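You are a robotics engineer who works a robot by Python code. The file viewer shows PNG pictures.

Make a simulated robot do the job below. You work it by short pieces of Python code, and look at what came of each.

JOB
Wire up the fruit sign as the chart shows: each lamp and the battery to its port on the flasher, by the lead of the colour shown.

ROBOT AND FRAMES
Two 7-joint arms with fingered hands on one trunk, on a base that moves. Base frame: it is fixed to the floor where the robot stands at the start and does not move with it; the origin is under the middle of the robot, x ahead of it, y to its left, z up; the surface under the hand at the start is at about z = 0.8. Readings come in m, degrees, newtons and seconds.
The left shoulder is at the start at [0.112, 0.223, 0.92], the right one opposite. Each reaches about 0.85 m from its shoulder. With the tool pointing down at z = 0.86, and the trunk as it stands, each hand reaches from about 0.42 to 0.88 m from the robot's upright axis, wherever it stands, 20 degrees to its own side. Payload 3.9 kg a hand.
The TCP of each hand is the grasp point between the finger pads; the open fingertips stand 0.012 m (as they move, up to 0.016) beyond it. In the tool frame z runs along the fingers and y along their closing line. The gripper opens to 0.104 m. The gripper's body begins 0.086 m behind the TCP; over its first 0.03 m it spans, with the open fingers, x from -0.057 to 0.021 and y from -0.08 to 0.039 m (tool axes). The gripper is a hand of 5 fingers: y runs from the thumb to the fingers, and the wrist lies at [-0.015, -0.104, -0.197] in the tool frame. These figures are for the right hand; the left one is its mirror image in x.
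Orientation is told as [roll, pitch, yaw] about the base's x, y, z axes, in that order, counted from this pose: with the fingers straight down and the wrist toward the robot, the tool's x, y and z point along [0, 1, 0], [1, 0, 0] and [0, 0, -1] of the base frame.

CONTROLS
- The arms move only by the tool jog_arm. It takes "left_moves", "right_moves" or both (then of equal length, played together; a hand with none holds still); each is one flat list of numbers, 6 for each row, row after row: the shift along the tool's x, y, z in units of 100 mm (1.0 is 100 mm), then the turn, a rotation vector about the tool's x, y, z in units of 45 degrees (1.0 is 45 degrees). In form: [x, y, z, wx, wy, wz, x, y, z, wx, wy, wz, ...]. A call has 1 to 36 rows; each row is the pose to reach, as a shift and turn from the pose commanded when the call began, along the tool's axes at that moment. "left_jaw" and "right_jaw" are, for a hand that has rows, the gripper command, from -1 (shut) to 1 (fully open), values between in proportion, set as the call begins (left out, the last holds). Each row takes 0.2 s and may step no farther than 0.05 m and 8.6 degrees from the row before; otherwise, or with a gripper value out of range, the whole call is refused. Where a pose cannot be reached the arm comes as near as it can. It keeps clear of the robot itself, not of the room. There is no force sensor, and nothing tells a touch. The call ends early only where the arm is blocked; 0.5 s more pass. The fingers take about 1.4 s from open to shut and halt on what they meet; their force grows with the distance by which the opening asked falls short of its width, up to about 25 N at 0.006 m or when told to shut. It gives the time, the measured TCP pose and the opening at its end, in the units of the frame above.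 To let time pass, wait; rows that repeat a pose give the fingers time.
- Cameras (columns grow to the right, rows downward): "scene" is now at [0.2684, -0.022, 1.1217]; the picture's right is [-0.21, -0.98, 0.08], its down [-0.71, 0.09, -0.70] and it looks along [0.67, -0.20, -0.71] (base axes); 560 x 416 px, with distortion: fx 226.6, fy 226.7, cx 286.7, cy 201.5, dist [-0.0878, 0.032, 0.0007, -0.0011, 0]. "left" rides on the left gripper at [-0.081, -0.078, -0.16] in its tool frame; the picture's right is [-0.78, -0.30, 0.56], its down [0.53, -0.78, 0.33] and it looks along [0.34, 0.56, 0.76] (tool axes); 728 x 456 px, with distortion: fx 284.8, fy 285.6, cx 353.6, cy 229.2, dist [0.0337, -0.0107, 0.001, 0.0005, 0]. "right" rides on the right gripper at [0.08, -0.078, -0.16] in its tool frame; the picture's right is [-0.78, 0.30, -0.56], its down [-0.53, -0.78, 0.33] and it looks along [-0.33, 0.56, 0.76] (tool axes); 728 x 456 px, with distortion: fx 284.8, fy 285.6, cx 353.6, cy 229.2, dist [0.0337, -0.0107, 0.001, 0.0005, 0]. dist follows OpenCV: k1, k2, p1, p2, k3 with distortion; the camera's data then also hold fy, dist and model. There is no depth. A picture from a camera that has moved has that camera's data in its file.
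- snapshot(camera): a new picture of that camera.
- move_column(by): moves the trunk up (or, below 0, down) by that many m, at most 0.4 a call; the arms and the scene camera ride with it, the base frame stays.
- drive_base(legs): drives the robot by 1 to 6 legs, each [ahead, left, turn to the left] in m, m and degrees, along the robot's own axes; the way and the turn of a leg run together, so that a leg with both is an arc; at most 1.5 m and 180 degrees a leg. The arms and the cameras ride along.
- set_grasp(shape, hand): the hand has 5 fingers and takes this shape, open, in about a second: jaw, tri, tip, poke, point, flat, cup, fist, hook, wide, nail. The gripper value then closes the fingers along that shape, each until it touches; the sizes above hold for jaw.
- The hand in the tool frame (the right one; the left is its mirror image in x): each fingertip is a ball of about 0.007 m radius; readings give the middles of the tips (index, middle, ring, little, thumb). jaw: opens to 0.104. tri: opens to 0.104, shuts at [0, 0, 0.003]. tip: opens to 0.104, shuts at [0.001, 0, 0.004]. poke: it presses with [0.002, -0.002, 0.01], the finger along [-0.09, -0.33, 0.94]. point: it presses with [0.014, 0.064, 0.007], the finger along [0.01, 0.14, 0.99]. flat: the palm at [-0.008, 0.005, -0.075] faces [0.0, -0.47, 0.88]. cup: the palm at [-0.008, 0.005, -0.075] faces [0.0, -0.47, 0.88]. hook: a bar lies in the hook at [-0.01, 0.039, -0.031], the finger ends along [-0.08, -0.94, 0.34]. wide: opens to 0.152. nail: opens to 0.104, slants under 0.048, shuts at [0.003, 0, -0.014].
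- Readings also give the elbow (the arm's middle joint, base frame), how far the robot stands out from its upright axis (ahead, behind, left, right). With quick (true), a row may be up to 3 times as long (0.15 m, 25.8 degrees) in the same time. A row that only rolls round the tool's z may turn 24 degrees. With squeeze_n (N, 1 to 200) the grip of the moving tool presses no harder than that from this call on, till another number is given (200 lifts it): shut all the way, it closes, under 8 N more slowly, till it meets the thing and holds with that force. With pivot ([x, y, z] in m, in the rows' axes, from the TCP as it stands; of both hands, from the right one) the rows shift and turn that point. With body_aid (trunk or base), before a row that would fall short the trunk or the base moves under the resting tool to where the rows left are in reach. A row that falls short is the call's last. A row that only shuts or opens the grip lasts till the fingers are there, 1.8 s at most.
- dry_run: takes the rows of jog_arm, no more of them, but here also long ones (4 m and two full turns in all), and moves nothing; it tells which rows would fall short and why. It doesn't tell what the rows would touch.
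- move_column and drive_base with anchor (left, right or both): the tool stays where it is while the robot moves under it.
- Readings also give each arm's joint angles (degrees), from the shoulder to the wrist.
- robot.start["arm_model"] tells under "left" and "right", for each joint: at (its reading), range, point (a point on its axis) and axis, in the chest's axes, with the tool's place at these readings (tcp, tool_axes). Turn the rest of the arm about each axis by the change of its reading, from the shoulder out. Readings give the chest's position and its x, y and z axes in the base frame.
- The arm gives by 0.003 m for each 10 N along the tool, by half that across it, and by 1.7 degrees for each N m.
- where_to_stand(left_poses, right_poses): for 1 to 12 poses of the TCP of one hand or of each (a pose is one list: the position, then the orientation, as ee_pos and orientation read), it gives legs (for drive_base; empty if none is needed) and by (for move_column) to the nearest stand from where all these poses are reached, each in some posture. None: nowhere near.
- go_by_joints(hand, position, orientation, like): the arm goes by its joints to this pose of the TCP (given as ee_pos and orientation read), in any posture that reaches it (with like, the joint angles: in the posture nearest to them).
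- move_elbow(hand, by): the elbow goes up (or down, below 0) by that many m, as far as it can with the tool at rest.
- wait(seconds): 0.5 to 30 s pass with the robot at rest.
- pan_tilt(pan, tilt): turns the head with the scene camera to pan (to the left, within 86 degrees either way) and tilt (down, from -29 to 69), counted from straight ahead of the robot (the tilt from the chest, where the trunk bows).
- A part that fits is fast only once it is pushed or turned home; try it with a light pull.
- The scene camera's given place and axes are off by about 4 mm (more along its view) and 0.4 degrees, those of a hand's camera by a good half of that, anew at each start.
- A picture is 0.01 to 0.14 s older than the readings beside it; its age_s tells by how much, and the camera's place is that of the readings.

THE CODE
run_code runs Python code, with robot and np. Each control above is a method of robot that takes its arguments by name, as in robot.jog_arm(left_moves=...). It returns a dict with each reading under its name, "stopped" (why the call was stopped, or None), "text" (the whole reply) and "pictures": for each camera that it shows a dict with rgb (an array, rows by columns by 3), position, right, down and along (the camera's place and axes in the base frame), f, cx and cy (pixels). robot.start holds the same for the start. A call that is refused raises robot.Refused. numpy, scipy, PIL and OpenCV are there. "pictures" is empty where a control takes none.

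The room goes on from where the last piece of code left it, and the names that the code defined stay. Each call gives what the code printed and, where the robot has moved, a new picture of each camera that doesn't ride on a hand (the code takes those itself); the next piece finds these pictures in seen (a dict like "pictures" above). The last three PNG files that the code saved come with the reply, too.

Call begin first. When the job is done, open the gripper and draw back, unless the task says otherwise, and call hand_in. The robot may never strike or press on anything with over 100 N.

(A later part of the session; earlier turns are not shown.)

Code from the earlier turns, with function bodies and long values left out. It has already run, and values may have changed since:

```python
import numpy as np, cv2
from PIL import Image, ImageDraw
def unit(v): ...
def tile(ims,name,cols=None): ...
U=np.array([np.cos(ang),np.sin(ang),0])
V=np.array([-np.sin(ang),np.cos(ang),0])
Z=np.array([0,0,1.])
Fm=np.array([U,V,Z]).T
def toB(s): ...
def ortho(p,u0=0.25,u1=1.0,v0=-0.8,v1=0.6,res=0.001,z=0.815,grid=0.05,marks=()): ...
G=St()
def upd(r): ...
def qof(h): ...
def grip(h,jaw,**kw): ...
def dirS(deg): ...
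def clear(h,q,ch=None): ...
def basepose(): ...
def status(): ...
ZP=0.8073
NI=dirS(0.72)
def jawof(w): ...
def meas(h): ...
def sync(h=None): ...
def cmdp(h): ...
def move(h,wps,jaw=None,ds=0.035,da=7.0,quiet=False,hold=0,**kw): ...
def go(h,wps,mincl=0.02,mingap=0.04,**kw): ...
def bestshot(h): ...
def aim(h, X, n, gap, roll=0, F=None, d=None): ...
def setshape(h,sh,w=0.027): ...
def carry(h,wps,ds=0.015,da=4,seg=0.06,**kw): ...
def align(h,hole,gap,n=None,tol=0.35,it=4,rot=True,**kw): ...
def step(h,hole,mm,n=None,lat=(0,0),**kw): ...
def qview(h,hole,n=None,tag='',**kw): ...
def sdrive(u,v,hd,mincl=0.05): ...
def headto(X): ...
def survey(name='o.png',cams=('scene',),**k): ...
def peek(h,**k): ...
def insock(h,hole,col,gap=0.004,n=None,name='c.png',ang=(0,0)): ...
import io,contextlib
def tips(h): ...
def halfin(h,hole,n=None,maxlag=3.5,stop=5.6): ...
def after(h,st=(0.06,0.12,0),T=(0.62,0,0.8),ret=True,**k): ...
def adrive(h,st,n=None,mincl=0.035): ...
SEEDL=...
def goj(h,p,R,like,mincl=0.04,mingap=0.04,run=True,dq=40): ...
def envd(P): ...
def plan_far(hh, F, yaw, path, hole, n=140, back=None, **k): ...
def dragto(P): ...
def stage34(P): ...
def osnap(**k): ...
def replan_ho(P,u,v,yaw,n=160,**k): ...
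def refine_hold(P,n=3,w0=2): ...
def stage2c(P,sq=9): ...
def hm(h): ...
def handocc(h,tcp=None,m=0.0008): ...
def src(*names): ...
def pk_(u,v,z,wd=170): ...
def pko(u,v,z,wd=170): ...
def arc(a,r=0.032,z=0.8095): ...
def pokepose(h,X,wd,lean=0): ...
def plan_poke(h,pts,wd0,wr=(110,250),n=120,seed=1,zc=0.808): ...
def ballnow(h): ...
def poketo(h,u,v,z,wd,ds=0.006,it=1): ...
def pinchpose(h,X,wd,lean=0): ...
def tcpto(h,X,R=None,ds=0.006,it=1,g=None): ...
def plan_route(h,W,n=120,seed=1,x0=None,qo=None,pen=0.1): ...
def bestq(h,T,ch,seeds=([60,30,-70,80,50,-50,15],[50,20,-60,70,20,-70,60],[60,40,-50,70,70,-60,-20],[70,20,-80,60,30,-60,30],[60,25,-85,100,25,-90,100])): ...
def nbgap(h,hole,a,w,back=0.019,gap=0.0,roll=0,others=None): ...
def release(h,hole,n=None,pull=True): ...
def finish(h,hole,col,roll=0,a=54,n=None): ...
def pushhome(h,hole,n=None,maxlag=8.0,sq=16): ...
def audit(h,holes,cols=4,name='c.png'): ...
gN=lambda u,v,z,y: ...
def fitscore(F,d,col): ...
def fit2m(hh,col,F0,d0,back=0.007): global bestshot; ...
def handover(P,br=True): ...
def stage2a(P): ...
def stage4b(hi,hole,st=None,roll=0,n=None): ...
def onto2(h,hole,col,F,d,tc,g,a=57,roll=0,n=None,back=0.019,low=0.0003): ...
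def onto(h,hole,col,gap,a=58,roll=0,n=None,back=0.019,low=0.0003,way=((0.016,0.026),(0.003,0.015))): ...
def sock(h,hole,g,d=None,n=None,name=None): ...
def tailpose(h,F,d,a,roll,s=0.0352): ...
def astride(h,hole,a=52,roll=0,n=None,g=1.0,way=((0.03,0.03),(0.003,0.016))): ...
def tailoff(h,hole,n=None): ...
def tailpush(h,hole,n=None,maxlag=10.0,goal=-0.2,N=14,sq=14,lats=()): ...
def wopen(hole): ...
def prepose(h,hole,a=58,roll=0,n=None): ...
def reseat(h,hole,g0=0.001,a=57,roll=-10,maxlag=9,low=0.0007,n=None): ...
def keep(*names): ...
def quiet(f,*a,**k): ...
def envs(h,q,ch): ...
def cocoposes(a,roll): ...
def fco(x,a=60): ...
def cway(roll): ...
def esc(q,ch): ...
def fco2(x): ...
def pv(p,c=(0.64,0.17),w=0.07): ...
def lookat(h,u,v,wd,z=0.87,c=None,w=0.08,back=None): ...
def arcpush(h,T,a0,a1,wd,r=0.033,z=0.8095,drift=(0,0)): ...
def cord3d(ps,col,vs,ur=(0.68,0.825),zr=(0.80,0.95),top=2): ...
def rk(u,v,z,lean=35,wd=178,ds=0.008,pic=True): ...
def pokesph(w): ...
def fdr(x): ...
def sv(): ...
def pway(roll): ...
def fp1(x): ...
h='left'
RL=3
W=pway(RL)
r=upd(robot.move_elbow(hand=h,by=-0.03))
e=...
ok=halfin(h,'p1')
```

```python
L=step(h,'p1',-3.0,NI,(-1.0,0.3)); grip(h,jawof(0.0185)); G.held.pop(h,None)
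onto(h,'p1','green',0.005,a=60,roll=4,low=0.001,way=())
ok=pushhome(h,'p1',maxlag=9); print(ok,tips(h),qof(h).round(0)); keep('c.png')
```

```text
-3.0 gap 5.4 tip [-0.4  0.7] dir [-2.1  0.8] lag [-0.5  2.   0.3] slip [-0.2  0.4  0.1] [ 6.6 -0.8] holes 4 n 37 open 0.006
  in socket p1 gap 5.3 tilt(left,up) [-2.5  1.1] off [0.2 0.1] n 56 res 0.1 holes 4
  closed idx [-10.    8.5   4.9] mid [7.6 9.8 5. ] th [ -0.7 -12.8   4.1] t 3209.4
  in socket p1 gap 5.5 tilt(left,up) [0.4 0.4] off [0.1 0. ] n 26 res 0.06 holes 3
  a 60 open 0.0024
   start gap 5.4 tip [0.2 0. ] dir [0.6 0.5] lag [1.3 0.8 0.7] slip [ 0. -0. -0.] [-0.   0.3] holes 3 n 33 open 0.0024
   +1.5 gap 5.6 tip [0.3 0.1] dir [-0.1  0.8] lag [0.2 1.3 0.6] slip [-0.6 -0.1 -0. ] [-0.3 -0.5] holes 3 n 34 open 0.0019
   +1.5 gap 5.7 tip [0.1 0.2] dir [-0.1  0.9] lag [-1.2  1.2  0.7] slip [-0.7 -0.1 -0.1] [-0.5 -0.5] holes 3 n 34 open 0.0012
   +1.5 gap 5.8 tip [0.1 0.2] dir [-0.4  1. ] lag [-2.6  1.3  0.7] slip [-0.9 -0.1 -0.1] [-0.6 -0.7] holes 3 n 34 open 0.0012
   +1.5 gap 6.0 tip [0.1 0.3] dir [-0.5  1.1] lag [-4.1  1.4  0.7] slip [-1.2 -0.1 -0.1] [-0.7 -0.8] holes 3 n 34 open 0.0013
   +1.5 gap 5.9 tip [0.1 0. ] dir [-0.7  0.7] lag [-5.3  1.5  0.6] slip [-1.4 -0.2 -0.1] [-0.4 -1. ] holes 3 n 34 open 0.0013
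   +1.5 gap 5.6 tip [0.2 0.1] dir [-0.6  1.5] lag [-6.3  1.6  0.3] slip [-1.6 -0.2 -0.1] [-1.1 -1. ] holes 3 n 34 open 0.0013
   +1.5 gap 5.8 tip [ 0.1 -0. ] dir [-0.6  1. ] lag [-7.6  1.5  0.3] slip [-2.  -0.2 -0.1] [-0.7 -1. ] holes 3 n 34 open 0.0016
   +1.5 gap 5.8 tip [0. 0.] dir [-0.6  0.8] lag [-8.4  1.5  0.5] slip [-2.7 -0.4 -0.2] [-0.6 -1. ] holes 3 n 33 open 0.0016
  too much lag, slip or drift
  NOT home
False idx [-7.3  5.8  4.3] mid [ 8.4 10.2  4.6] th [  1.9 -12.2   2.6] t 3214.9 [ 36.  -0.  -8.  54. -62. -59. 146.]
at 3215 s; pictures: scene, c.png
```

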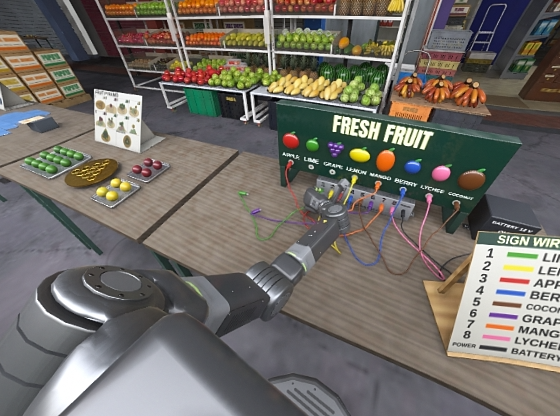

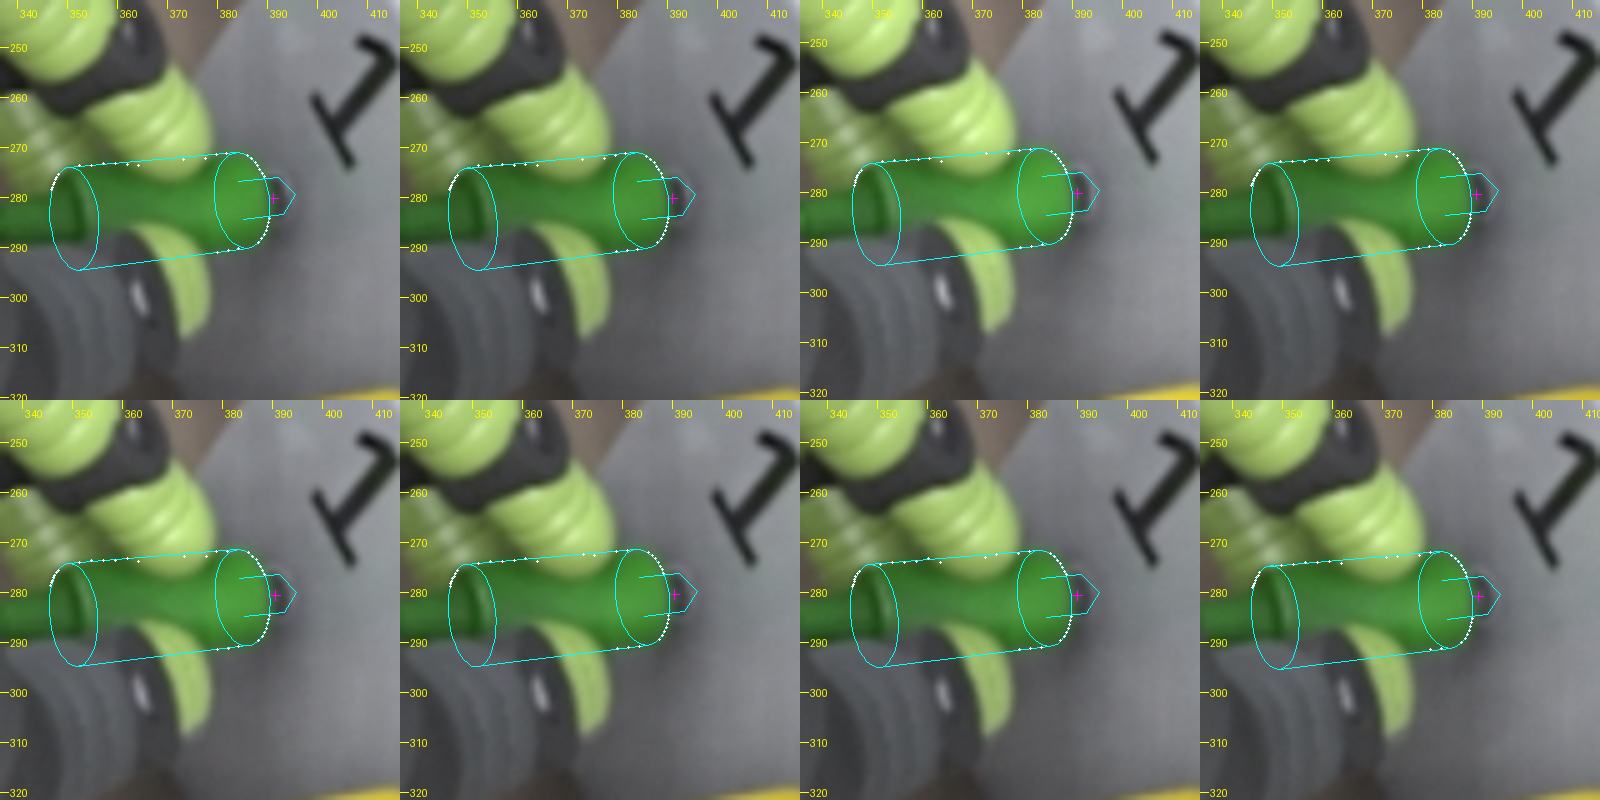

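```python
pc,Rc=cmdp(h); move(h,(pc-NI*0.009,Rc),ds=0.002,quiet=True); grip(h,jawof(0.0185)); G.held.pop(h,None)
F,d,tc,g=insock(h,'p1','green',0.0055,NI,name='s.png'); keep('s.png'); print(tips(h)); 
print('plug in tool',(tc[1].T@(F-d*0.019-tc[0])*1000).round(1),(tc[1].T@d).round(3))
pm,Rm=meas(h); print('tcp_fix - meas',((tc[0]-pm)@Fm*1000).round(1), 'cmd - meas',((cmdp(h)[0]-pm)@Fm*1000).round(1))
```

```text
in socket p1 gap 5.5 tilt(left,up) [-0.5  0.6] off [ 0.1 -0. ] n 53 res 0.07 holes 3
idx [-8.4 16.   3.6] mid [ 9.1 15.2  4.1] th [  0.5 -16.5   3.3] t 3217.8
plug in tool [-0.1 -1.1  0.7] [-0.509  0.01   0.861]
tcp_fix - meas [ 0.7 -0.3  0.8] cmd - meas [-0.3 -1.1  1.5]
at 3218 s; pictures: scene, s.png
```

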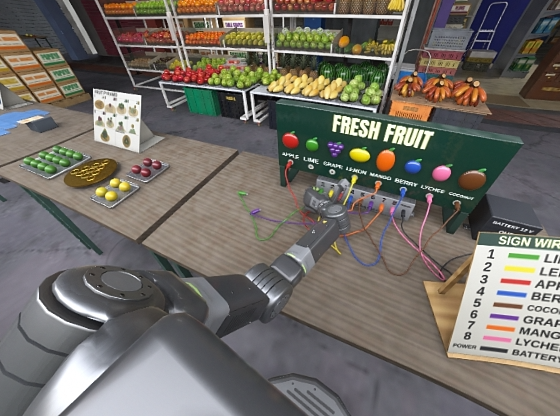

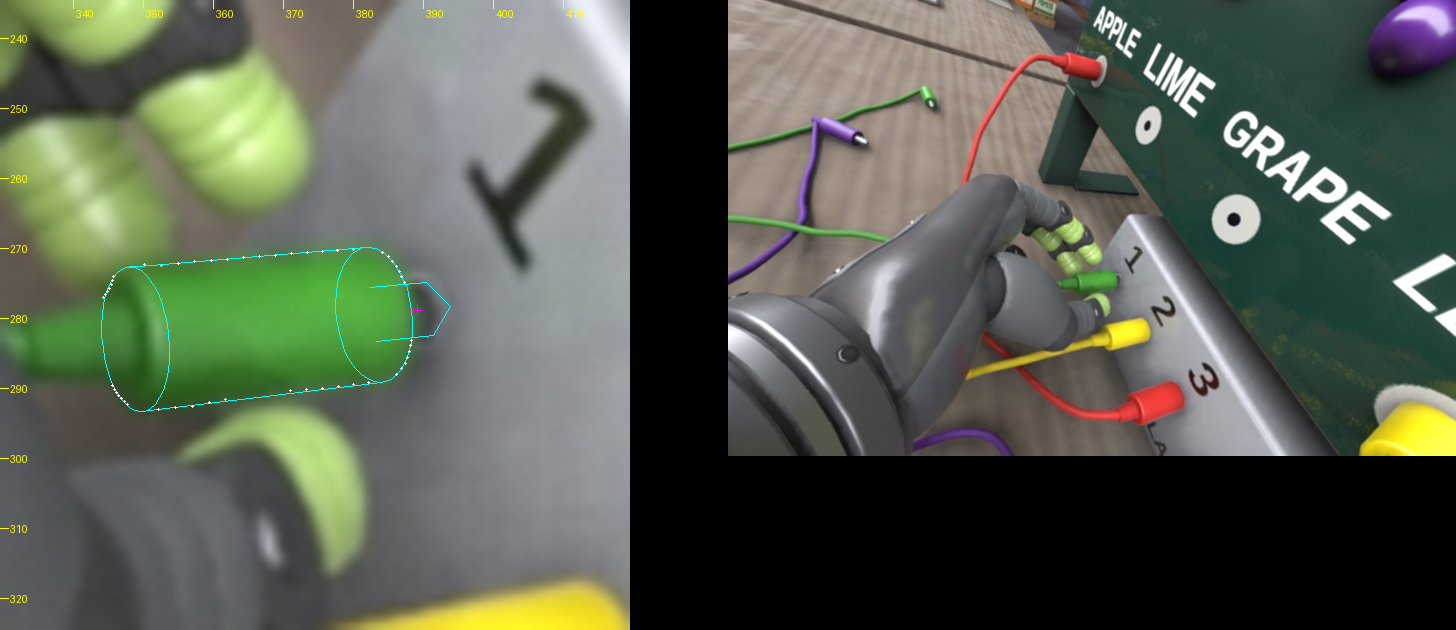

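```python
onto(h,'p1','green',0.0055,a=61,roll=3,low=0.0024,way=())
print(tips(h),G.r[h+'_opening']); tile(G.sims,'c.png'); keep('c.png')
```

```text
in socket p1 gap 5.4 tilt(left,up) [-0.6  0.8] off [ 0.1 -0. ] n 53 res 0.05 holes 3
  closed idx [-8.6  8.6  3.7] mid [ 8.1 10.6  3.2] th [  0.2 -12.3   2.2] t 3221.8
  closed idx [-9.   9.7  5. ] mid [ 9.1 10.1  3.5] th [  0.3 -11.8   3.6] t 3225.1
  in socket p1 gap 5.1 tilt(left,up) [0.3 1.8] off [0.1 0. ] n 30 res 0.08 holes 3
  a 59 open 0.0044
   start gap 5.1 tip [ 0.3 -0. ] dir [0.7 1.5] lag [0.6 1.2 1.1] slip [ 0.  -0.  -0.1] [0.3 0.4] holes 3 n 36 open 0.0044
idx [-9.   9.7  5. ] mid [ 9.1 10.1  3.5] th [  0.3 -11.8   3.6] t 3225.1 0.0044
at 3225 s; pictures: scene, c.png
```

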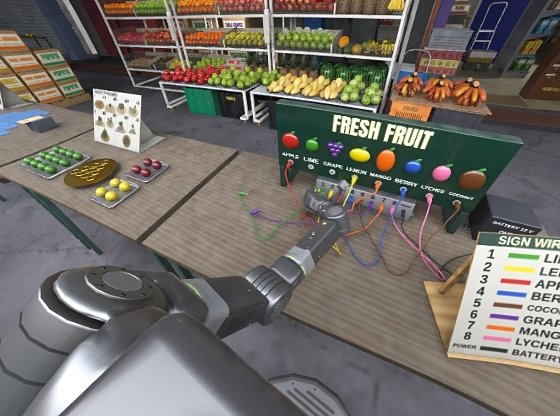

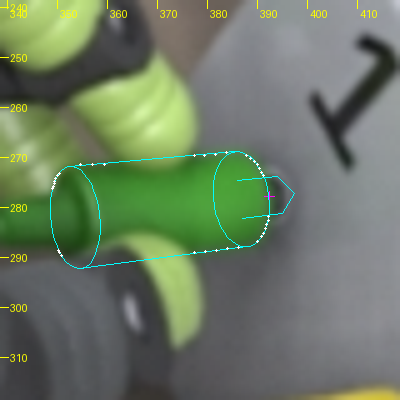

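```python
ok=pushhome(h,'p1',maxlag=9); print(ok,tips(h),qof(h).round(0)); keep('c.png')
```

```text
+1.5 gap 5.0 tip [ 0.3 -0.1] dir [0.  1.1] lag [-0.6  1.2  0.9] slip [-0.2  0.3  0.1] [ 0.8 -0.4] holes 3 n 38 open 0.0037
   +1.5 gap 5.1 tip [0.1 0. ] dir [-0.1  1.2] lag [-1.9  1.   0.9] slip [-0.4  0.3  0.1] [ 0.7 -0.5] holes 3 n 38 open 0.0037
   +1.5 gap 5.2 tip [ 0.4 -0.3] dir [0.4 0.1] lag [-3.1  1.1  1.1] slip [-0.8  0.3  0.1] [ 1.7 -0.1] holes 3 n 36 open 0.0037
   +1.5 gap 5.0 tip [ 0.2 -0.1] dir [0.3 0.7] lag [-3.9  1.   1. ] slip [-1.3  0.2  0.1] [ 1.1 -0.3] holes 3 n 38 open 0.0037
   +1.5 gap 4.6 tip [ 0.5 -0.4] dir [0.3 0.9] lag [-5.   1.3  0.7] slip [-1.3  0.3  0.1] [ 0.9 -0.3] holes 3 n 38 open 0.0035
   +1.5 gap 5.0 tip [ 0.2 -0.1] dir [0.4 0.2] lag [-6.4  1.   1.3] slip [-1.8  0.2  0. ] [ 1.5 -0.2] holes 3 n 37 open 0.0035
   +1.5 gap 2.6 tip [-0.   0.1] dir [ 0.4 -0.7] lag [-5.   0.9  2. ] slip [-2.4  0.2 -0.1] [ 2.4 -0.3] holes 3 n 36 open 0.004
   +1.5 gap 0.9 tip [0.  0.3] dir [ 0.6 -0.8] lag [-4.6  0.7  2.2] slip [-2.6  0.2 -0. ] [ 2.5 -0.1] holes 3 n 36 open 0.004
   +1.5 gap 0.8 tip [0.2 0.3] dir [ 0.8 -0.8] lag [-5.7  0.9  2.2] slip [-2.8  0.2 -0. ] [2.5 0.1] holes 3 n 36 open 0.0041
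  home
True idx [-10.2   6.7   4. ] mid [ 9.1 10.1  3.5] th [  1.8 -10.9   3.5] t 3230.7 [ 37.  -1.  -8.  52. -63. -59. 148.]
at 3231 s; pictures: scene, c.png
```

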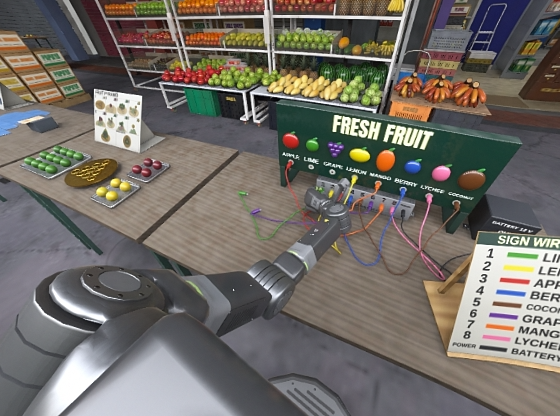

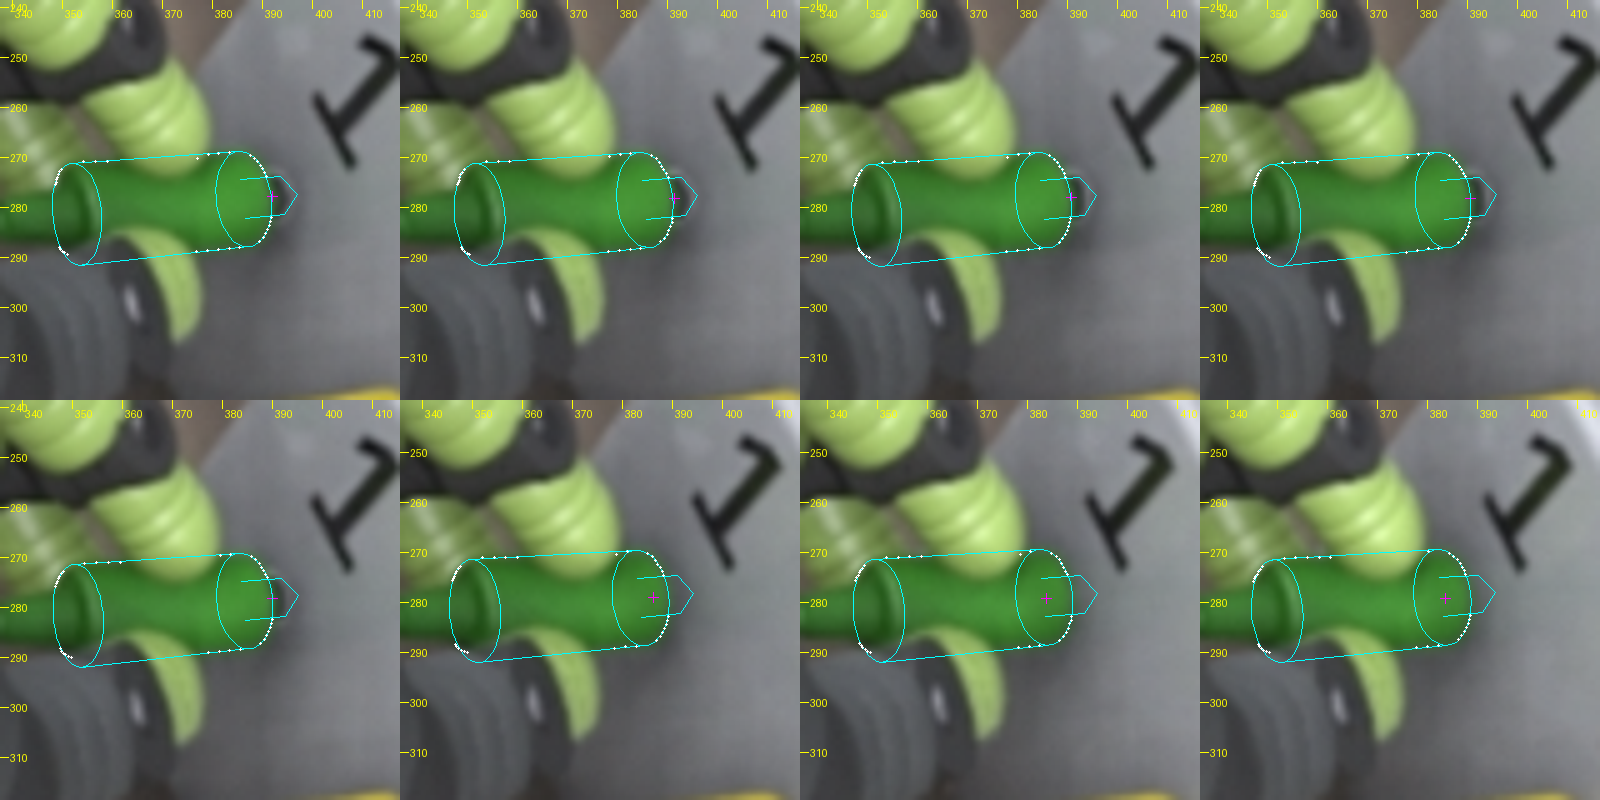

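```python
L=step(h,'p1',1.5,NI,(0,0.5))
g=release(h,'p1'); audit(h,['p1','p2','p3','apple','lemon'],name='d.png'); keep('d.png','s.png'); status()
```

```text
+1.5 gap 1.1 tip [-0.1  0.4] dir [ 0.6 -0.7] lag [-7.1  0.8  1.8] slip [-3.2  0.1 -0.1] [2.4 0. ] holes 3 n 36 open 0.0041
   -8.0 gap 1.1 tip [-0.   0.5] dir [ 0.8 -0.6] lag [0.  0.6 1.8] slip [-2.4  0.3  0. ] [2.6 0.2] holes 3 n 36 open 0.0033
   -1.8 gap 1.1 tip [0.1 0.5] dir [ 1.  -0.7] lag [1.4 0.5 1.7] slip [-2.   0.3 -0. ] [2.7 0.5] holes 3 n 37 open 0.0033
  light pull: gap 1.1 -> 1.1
   +2.2 gap 1.1 tip [0.  0.4] dir [ 0.8 -0.9] lag [-0.6  0.5  1.8] slip [-2.1  0.3  0. ] [2.8 0.2] holes 3 n 37 open 0.0033
  in socket p1 gap 0.6 tilt(left,up) [-0.3 -0.8] off [0.1 0. ] n 56 res 0.07 holes 4
  in socket p1 gap 0.6 tilt(left,up) [-0.4 -0.5] off [0.1 0. ] n 56 res 0.07 holes 4
  in socket p2 gap 0.2 tilt(left,up) [-0.1 -0.4] off [-0.   0.1] n 56 res 0.07 holes 4
  in socket p3 gap 0.6 tilt(left,up) [-1.6 -0.1] off [0.1 0.1] n 56 res 0.06 holes 4
  in socket apple gap 2.1 tilt(left,up) [3.  2.1] off [0. 0.] n 56 res 0.12 holes 4
  in socket lemon gap 1.7 tilt(left,up) [1.3 0.2] off [0.  0.6] n 56 res 0.13 holes 4
base [ 0.084 -0.119 -8.7  ] chest z 1.2077 gap 0.418
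  left [0.7466 0.0856 0.8886] [ 27.   7. -18.  79. -50. -74. 140.] (0.076, 'elbow-table') open 0.0185
  right [ 0.4607 -0.453   1.1945] [ 53.  73. -17. 130.  72. -81.  92.] (0.208, 'palm-easel') open 0.0274
at 3239 s; pictures: scene, s.png, d.png
```

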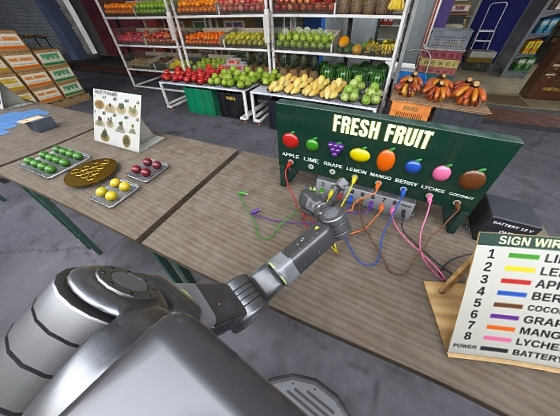

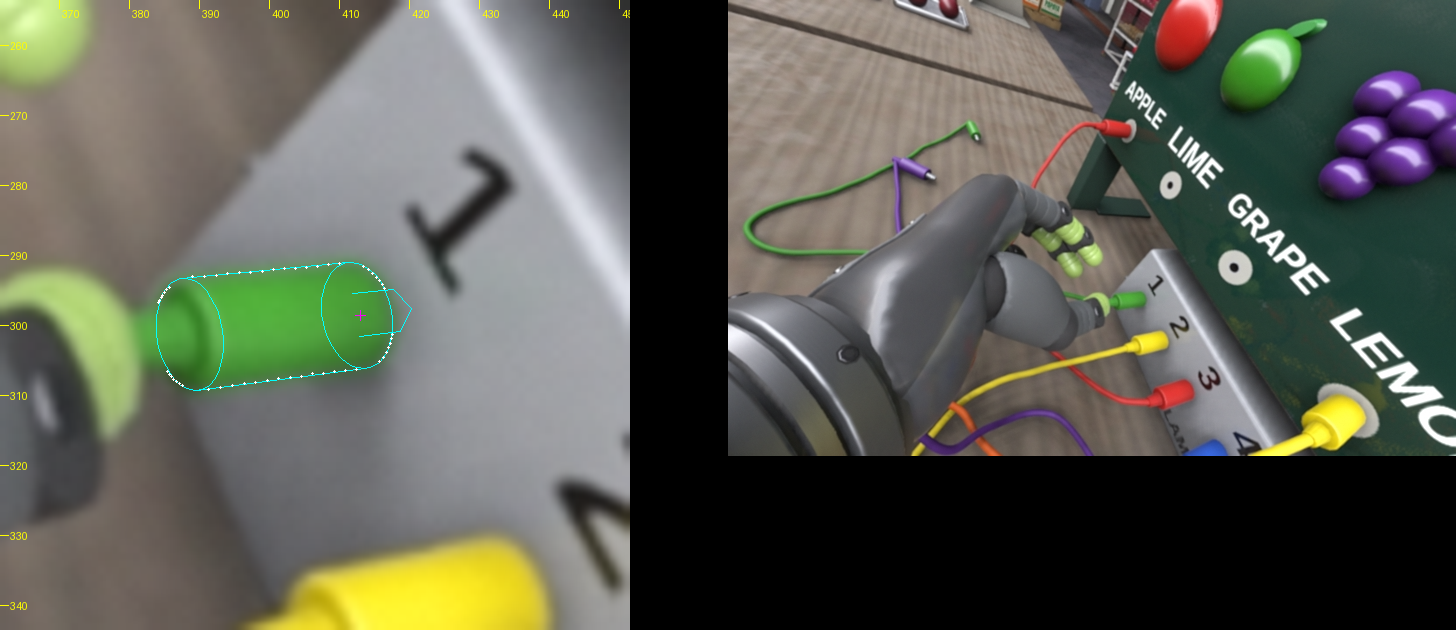

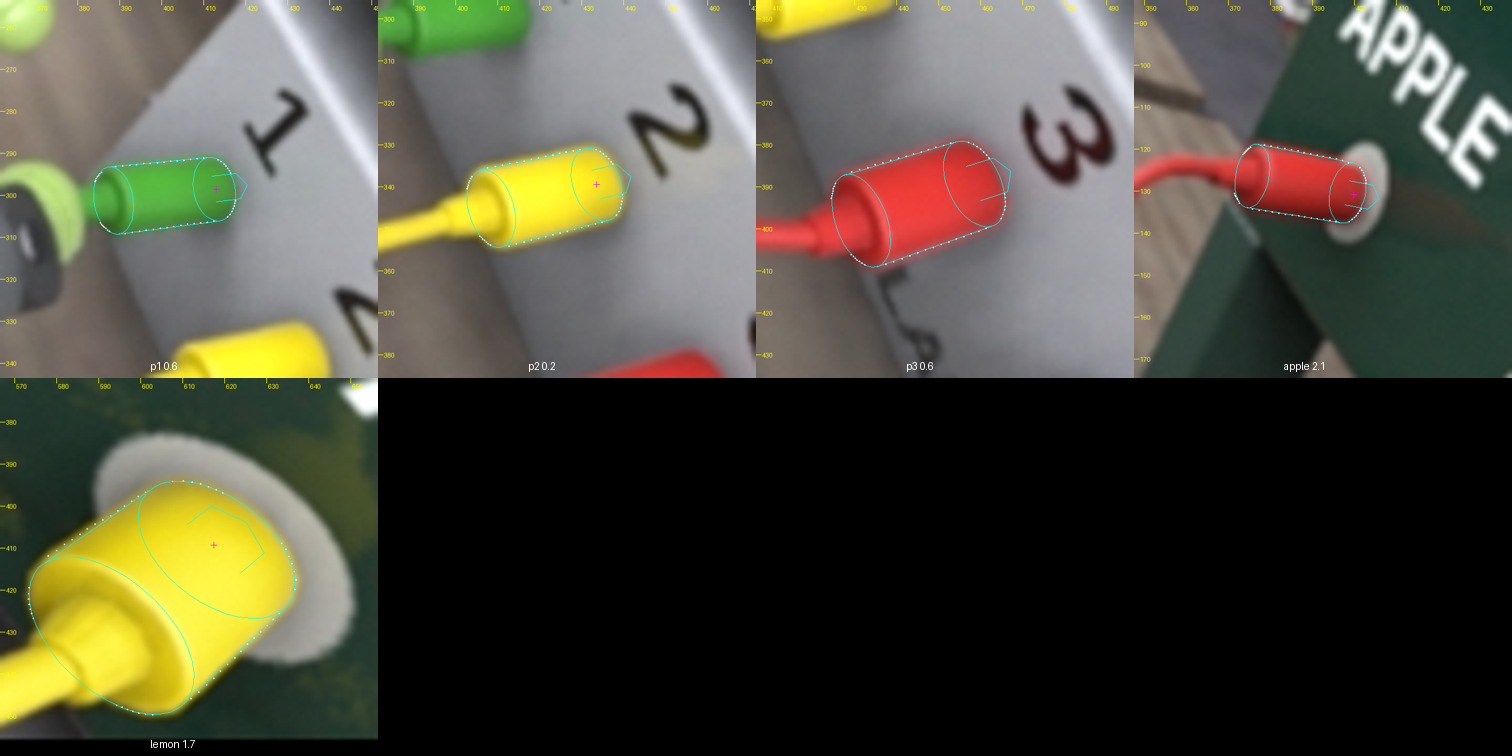

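```python
pc,Rc=cmdp(h); go(h,[(pc+Z*0.05+V*0.01-U*0.01,Rc),(pc+Z*0.11+V*0.04-U*0.04,Rc)],ds=0.015,quiet=True)
audit(h,['p1','p2','p3','p4','apple'],name='d.png')
after('left',st=(0.08,0.25,0),T=(0.62,0.22,0.8),u0=0.40,u1=0.92,v0=-0.15,v1=0.60,res=0.0006); keep('d.png','o.png'); status()
```

```text
in socket p1 gap 0.7 tilt(left,up) [-0.9 -1.8] off [0.1 0. ] n 56 res 0.05 holes 3
  in socket p2 gap 0.4 tilt(left,up) [-0.3 -1.1] off [0. 0.] n 56 res 0.06 holes 3
  in socket p3 gap 1.0 tilt(left,up) [0. 0.] off [0. 0.] n 0 res nan holes 3
  in socket p4 gap 1.0 tilt(left,up) [0. 0.] off [0. 0.] n 0 res nan holes 3
  in socket apple gap 2.4 tilt(left,up) [3.6 1.2] off [-0.1 -0.1] n 56 res 0.14 holes 3
  no straight way; by joints
  goj left [ 67.  81. -35. 131.  76. -73.  94.] 0.0 {'cl': (0.08, 'elbow-table'), 'tip': 0.127, 'gap': 0.389, 'self': np.float64(0.085)}
left gbj [0.5398 0.0863 1.1976] [ 68.  81. -35. 131.  76. -74.  94.] t 3248.1
  sweep (0.127, 'right tip')
base [ 0.083  0.248 -0.6  ] t 3251.4
base [ 0.083  0.248 -0.6  ] chest z 1.2044 gap 0.473
  left [0.5059 0.5147 1.1972] [ 68.  81. -35. 131.  76. -74.  94.] (0.231, 'palm-table') open 0.0185
  right [ 0.505  -0.03    1.1947] [ 54.  74. -18. 130.  72. -81.  92.] (0.241, 'palm-easel') open 0.0274
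at 3253 s; pictures: scene, d.png, o.png
```

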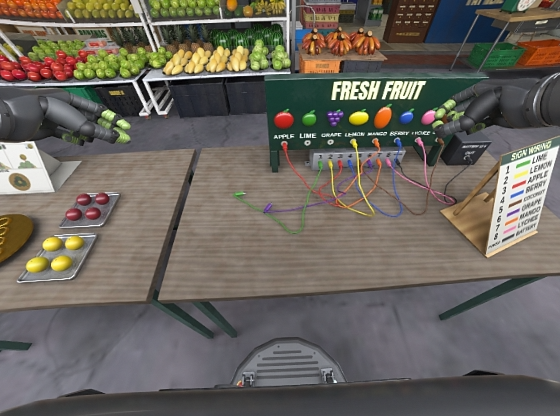

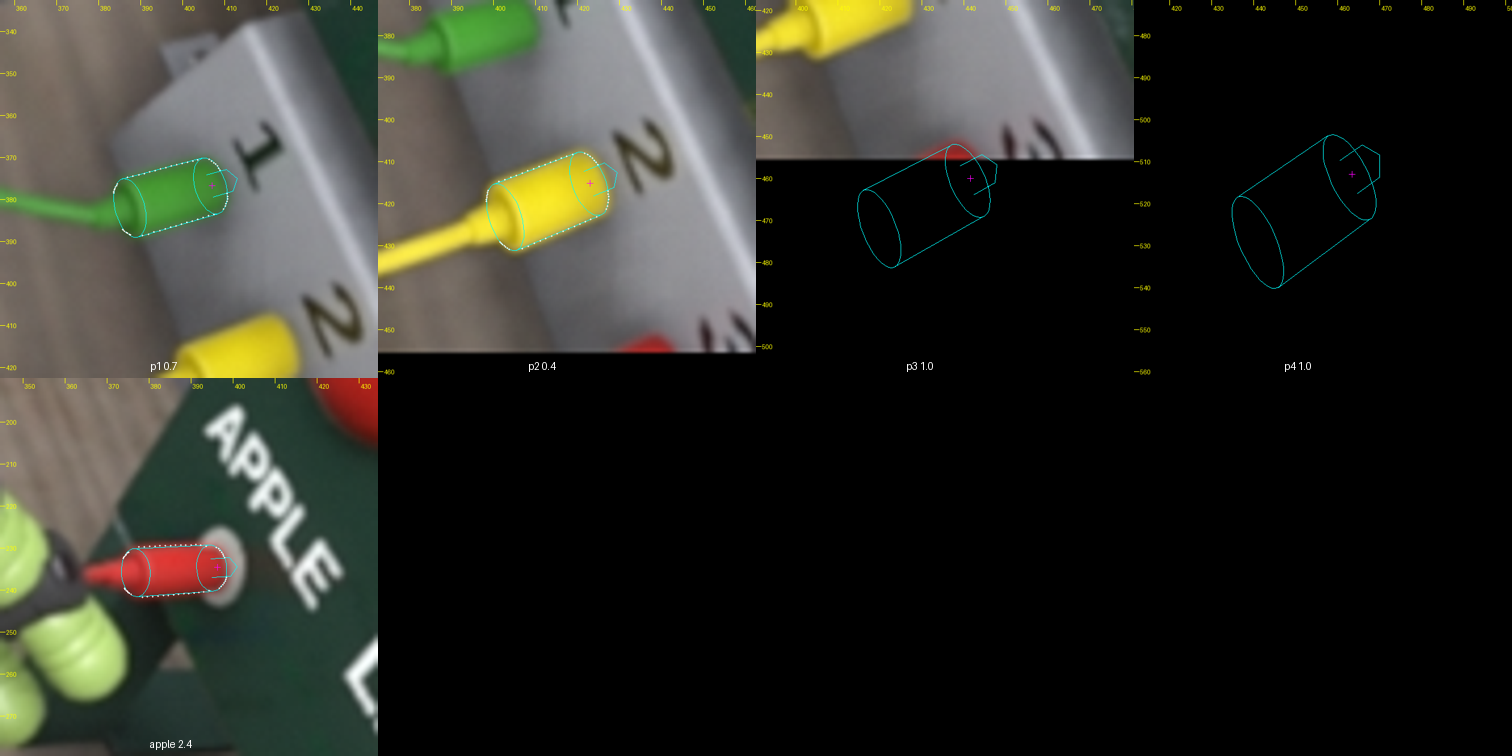

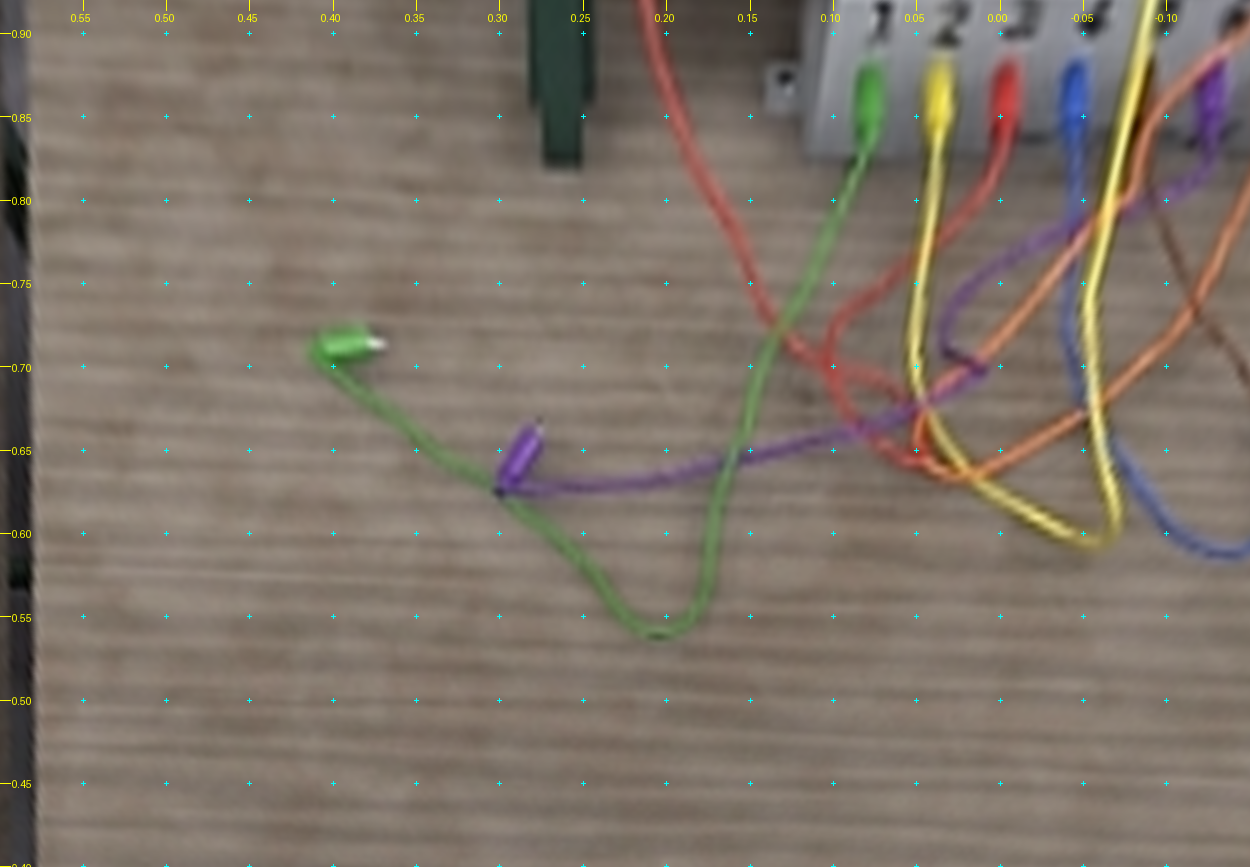

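```python
h='left'; setshape('left','poke'); grip('left',-1)
K=plan_poke('left',[(0.685,0.352),(0.63,0.43),(0.62,0.48)],170)
b=basepose()
if np.hypot(b[0]-K['st'][0],b[1]-K['st'][1])>0.02 or abs(b[2]-K['st'][2])>3: sdrive(*K['st'])
wd=K['wd']; goj('left',*pokepose('left',toB([0.64,0.48,0.91]),wd),K['q'])
p=bestshot('left'); ortho(p,u0=0.52,u1=0.78,v0=0.22,v1=0.52,res=0.0003,z=0.806,grid=0.02).save('o.png'); keep('o.png')
```

```text
left score 0.9 stand [ 0.08  0.25 -0.6 ] wd 170 [ 58.  26. -68.  77.  34. -58.  44.]
    [ 53.  42. -67.  93.  35. -57.  46.] 2.53 (0.217, 'palm-sign') [0.31 0.67 1.04]
    [ 51.  49. -66.  95.  39. -53.  42.] 2.54 (0.261, 'palm-sign') [0.29 0.71 1.05]
  reach left [ 60.  49. -62.  96.  50. -64.  36.] ((0.1018, 'table'), 0.402, 16) elbow off 0.001
    at [0.639 0.482 0.913] [ 58.  49. -61.  97.  49. -64.  36.] t 3262.5
at 3263 s; pictures: scene, o.png
```

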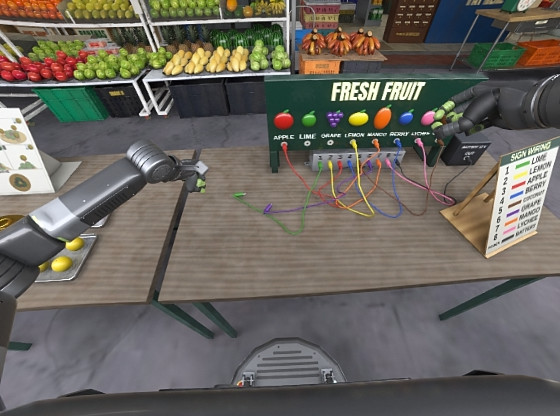

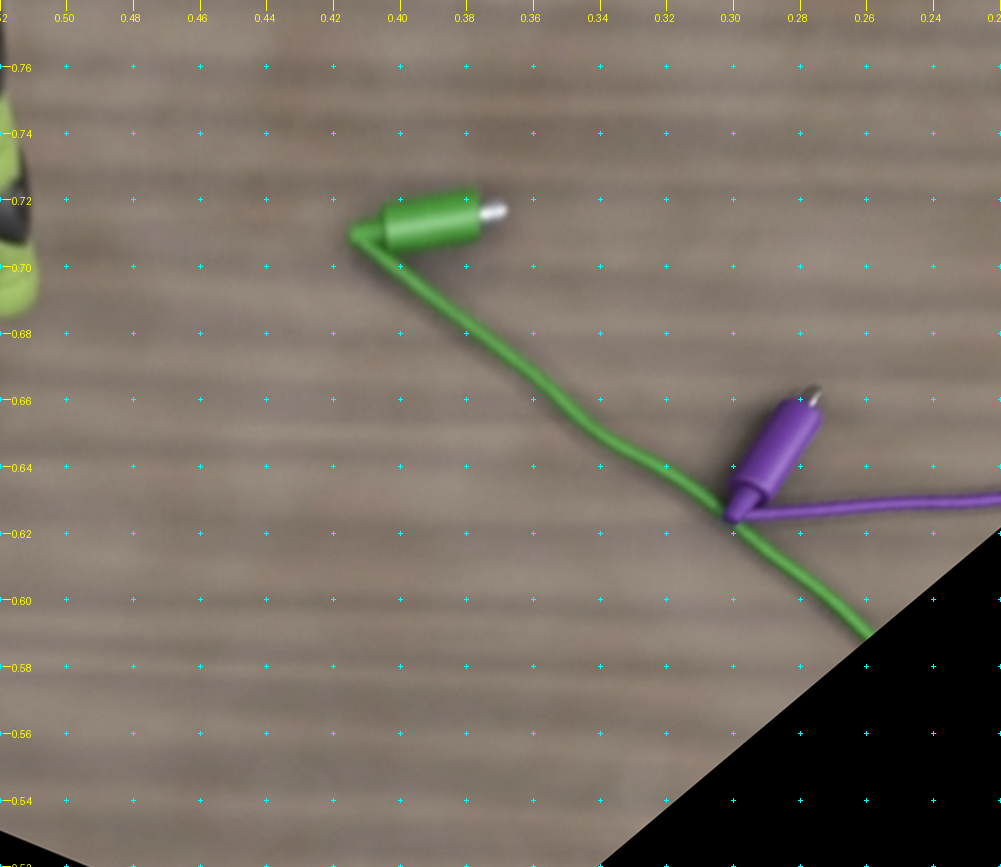

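```python
go(h,[pokepose(h,toB([0.668,0.338,0.86]),wd),pokepose(h,toB([0.668,0.338,0.828]),wd)],ds=0.02,quiet=True)
for x in ((0.668,0.338,0.822),(0.668,0.338,0.807),(0.645,0.36,0.807),(0.62,0.385,0.807),(0.597,0.408,0.807)): poketo(h,*x,wd,ds=0.005)
pc,Rc=cmdp(h); move(h,[(pc+U*0.003-V*0.003,Rc),(pc+U*0.004-V*0.004+Z*0.04,Rc)],ds=0.012,quiet=True)
p=lookat(h,0.62,0.50,wd,z=0.92,c=(0.63,0.37),w=0.13)
```

```text
ball [0.667  0.3382 0.8219] t 3266.8
  ball [0.6673 0.3364 0.807 ] t 3268.2
  ball [0.6465 0.3614 0.8076] t 3270.5
  ball [0.6199 0.3831 0.8076] t 3272.8
  ball [0.5956 0.4071 0.8076] t 3275.0
at 3281 s; pictures: scene, o.png
```

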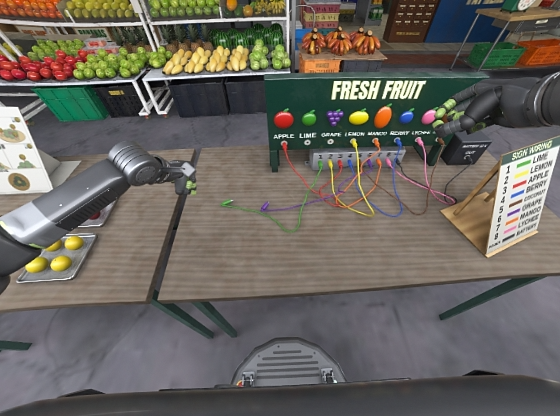

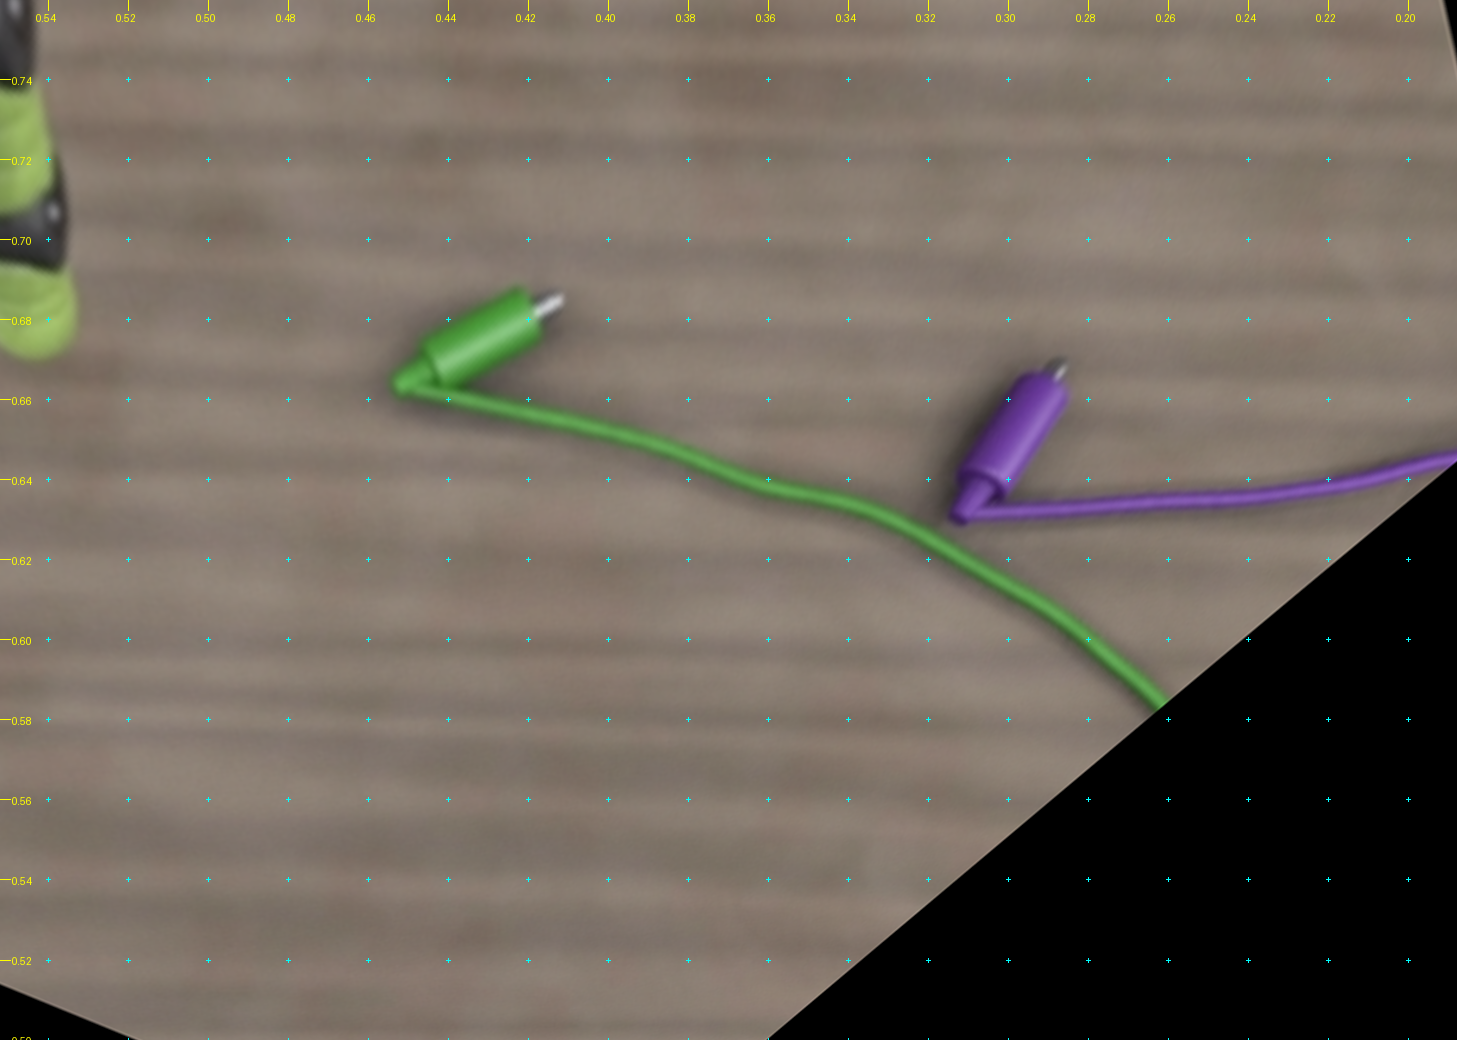

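```python
T=(0.663,0.452); pt=[(T[0]+r*np.cos(np.radians(a)),T[1]+r*np.sin(np.radians(a))) for a,r in ((-83,0.046),(-72,0.043),(-58,0.040),(-44,0.038),(-30,0.037),(-15,0.036),(0,0.036),(15,0.036),(30,0.036),(45,0.036),(58,0.036))]
go(h,[pokepose(h,toB([*pt[0],0.86]),wd),pokepose(h,toB([*pt[0],0.828]),wd)],ds=0.02,quiet=True)
poketo(h,*pt[0],0.822,wd)
with contextlib.redirect_stdout(io.StringIO()):
    for x in pt: poketo(h,*x,0.8095,wd,ds=0.004)
pc,Rc=cmdp(h); bk=unit(toB([*pt[-2],0])-toB([*pt[-1],0]))*0.003; move(h,[(pc+bk,Rc),(pc+bk+Z*0.04,Rc)],ds=0.012,quiet=True)
p=lookat(h,0.60,0.55,wd,z=0.93,c=(0.65,0.42),w=0.11)
```

```text
ball [0.6686 0.4066 0.8231] t 3284.0
at 3303 s; pictures: scene, o.png
```

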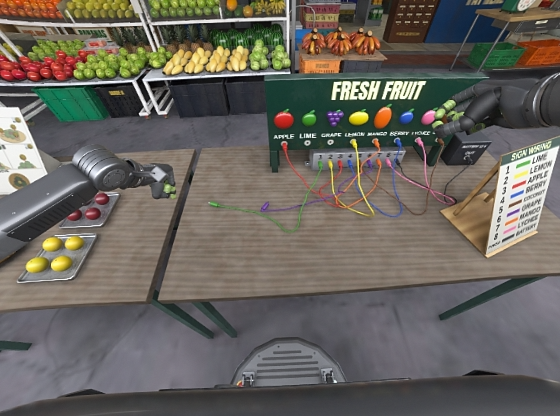

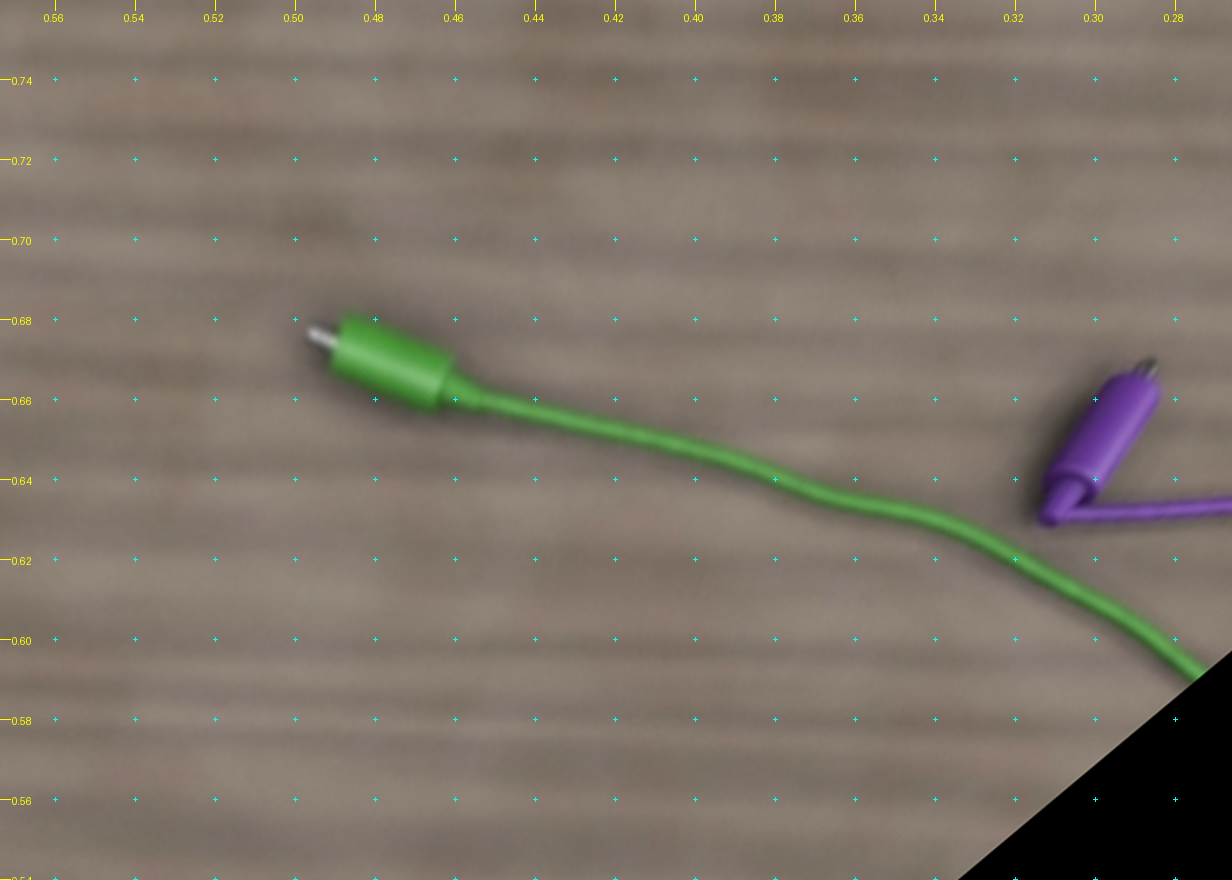

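```python
pc,Rc=cmdp(h); go(h,(pc+Z*0.04-V*0.04,Rc),quiet=True); setshape('left','nail',0.026)
Fg=toB([0.674,0.490,ZP])
P=plan_far('left',Fg,70,[(0.61,0.42,0.86,70),(0.55,0.31,0.89,64)],'lime',seeds=SEEDL+[[0.05,0.38,-1,0.55,0.31,0.886,64,19],[0.07,0.36,0,0.55,0.31,0.886,64,20],[0.04,0.33,5,0.55,0.31,0.886,64,20]],wyaw=0.012)
```

```text
handover stand [ 0.083  0.248 -0.6  ] at [0.55  0.31  0.885] yaw 64 hroll 20 score 0.9
     left [ 62.  36. -82. 108.  34. -63.  54.] (0.109, 'palm-table')
     left [ 58.  35. -84. 103.  29. -57.  54.] (0.059, 'palm-table')
     left [ 61.  36. -83. 108.  33. -62.  54.] (0.099, 'palm-table')
     left [ 72.  29. -82.  97.  60. -77.  43.] (0.13, 'palm-table')
     right [  6.  26. -56. 119. -65. -45. 119.] (0.091, 'flange-table')
     right [ 12.  17. -56. 104. -69. -42. 124.] (0.056, 'wrist-table')
carry: stand [ 0.052  0.267 22.817] roll 0 mid [0.68  0.178 0.912] 42 score 0.89
     right [ 25.  17. -37. 104. -16. -58. 117.] (0.103, 'fore-table')
     right [  5.  38. -15. 116. -15. -61. 129.] (0.111, 'elbow-table')
     right [ 29.  16. -18.  97. -42. -95. 135.] (0.067, 'elbow-table')
     right [ 39.  15. -18.  75. -40. -84. 141.] (0.073, 'palm-sign')
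pick stand [ 0.083  0.248 -0.6  ] score 0.9 [ 63.  44. -80.  77.  58. -39.  22.]
    go [ 66.  46. -79.  81.  59. -43.  23.] 3.07 (0.229, 'palm-sign') [0.33 0.69 1.1 ]
    go [ 64.  47. -80. 100.  44. -53.  43.] 2.93 (0.219, 'palm-sign') [0.32 0.7  1.09]
    go [ 72.  28. -82.  97.  60. -77.  43.] 2.52 (0.197, 'palm-sign') [0.39 0.61 1.1 ]
at 3307 s; pictures: scene
```

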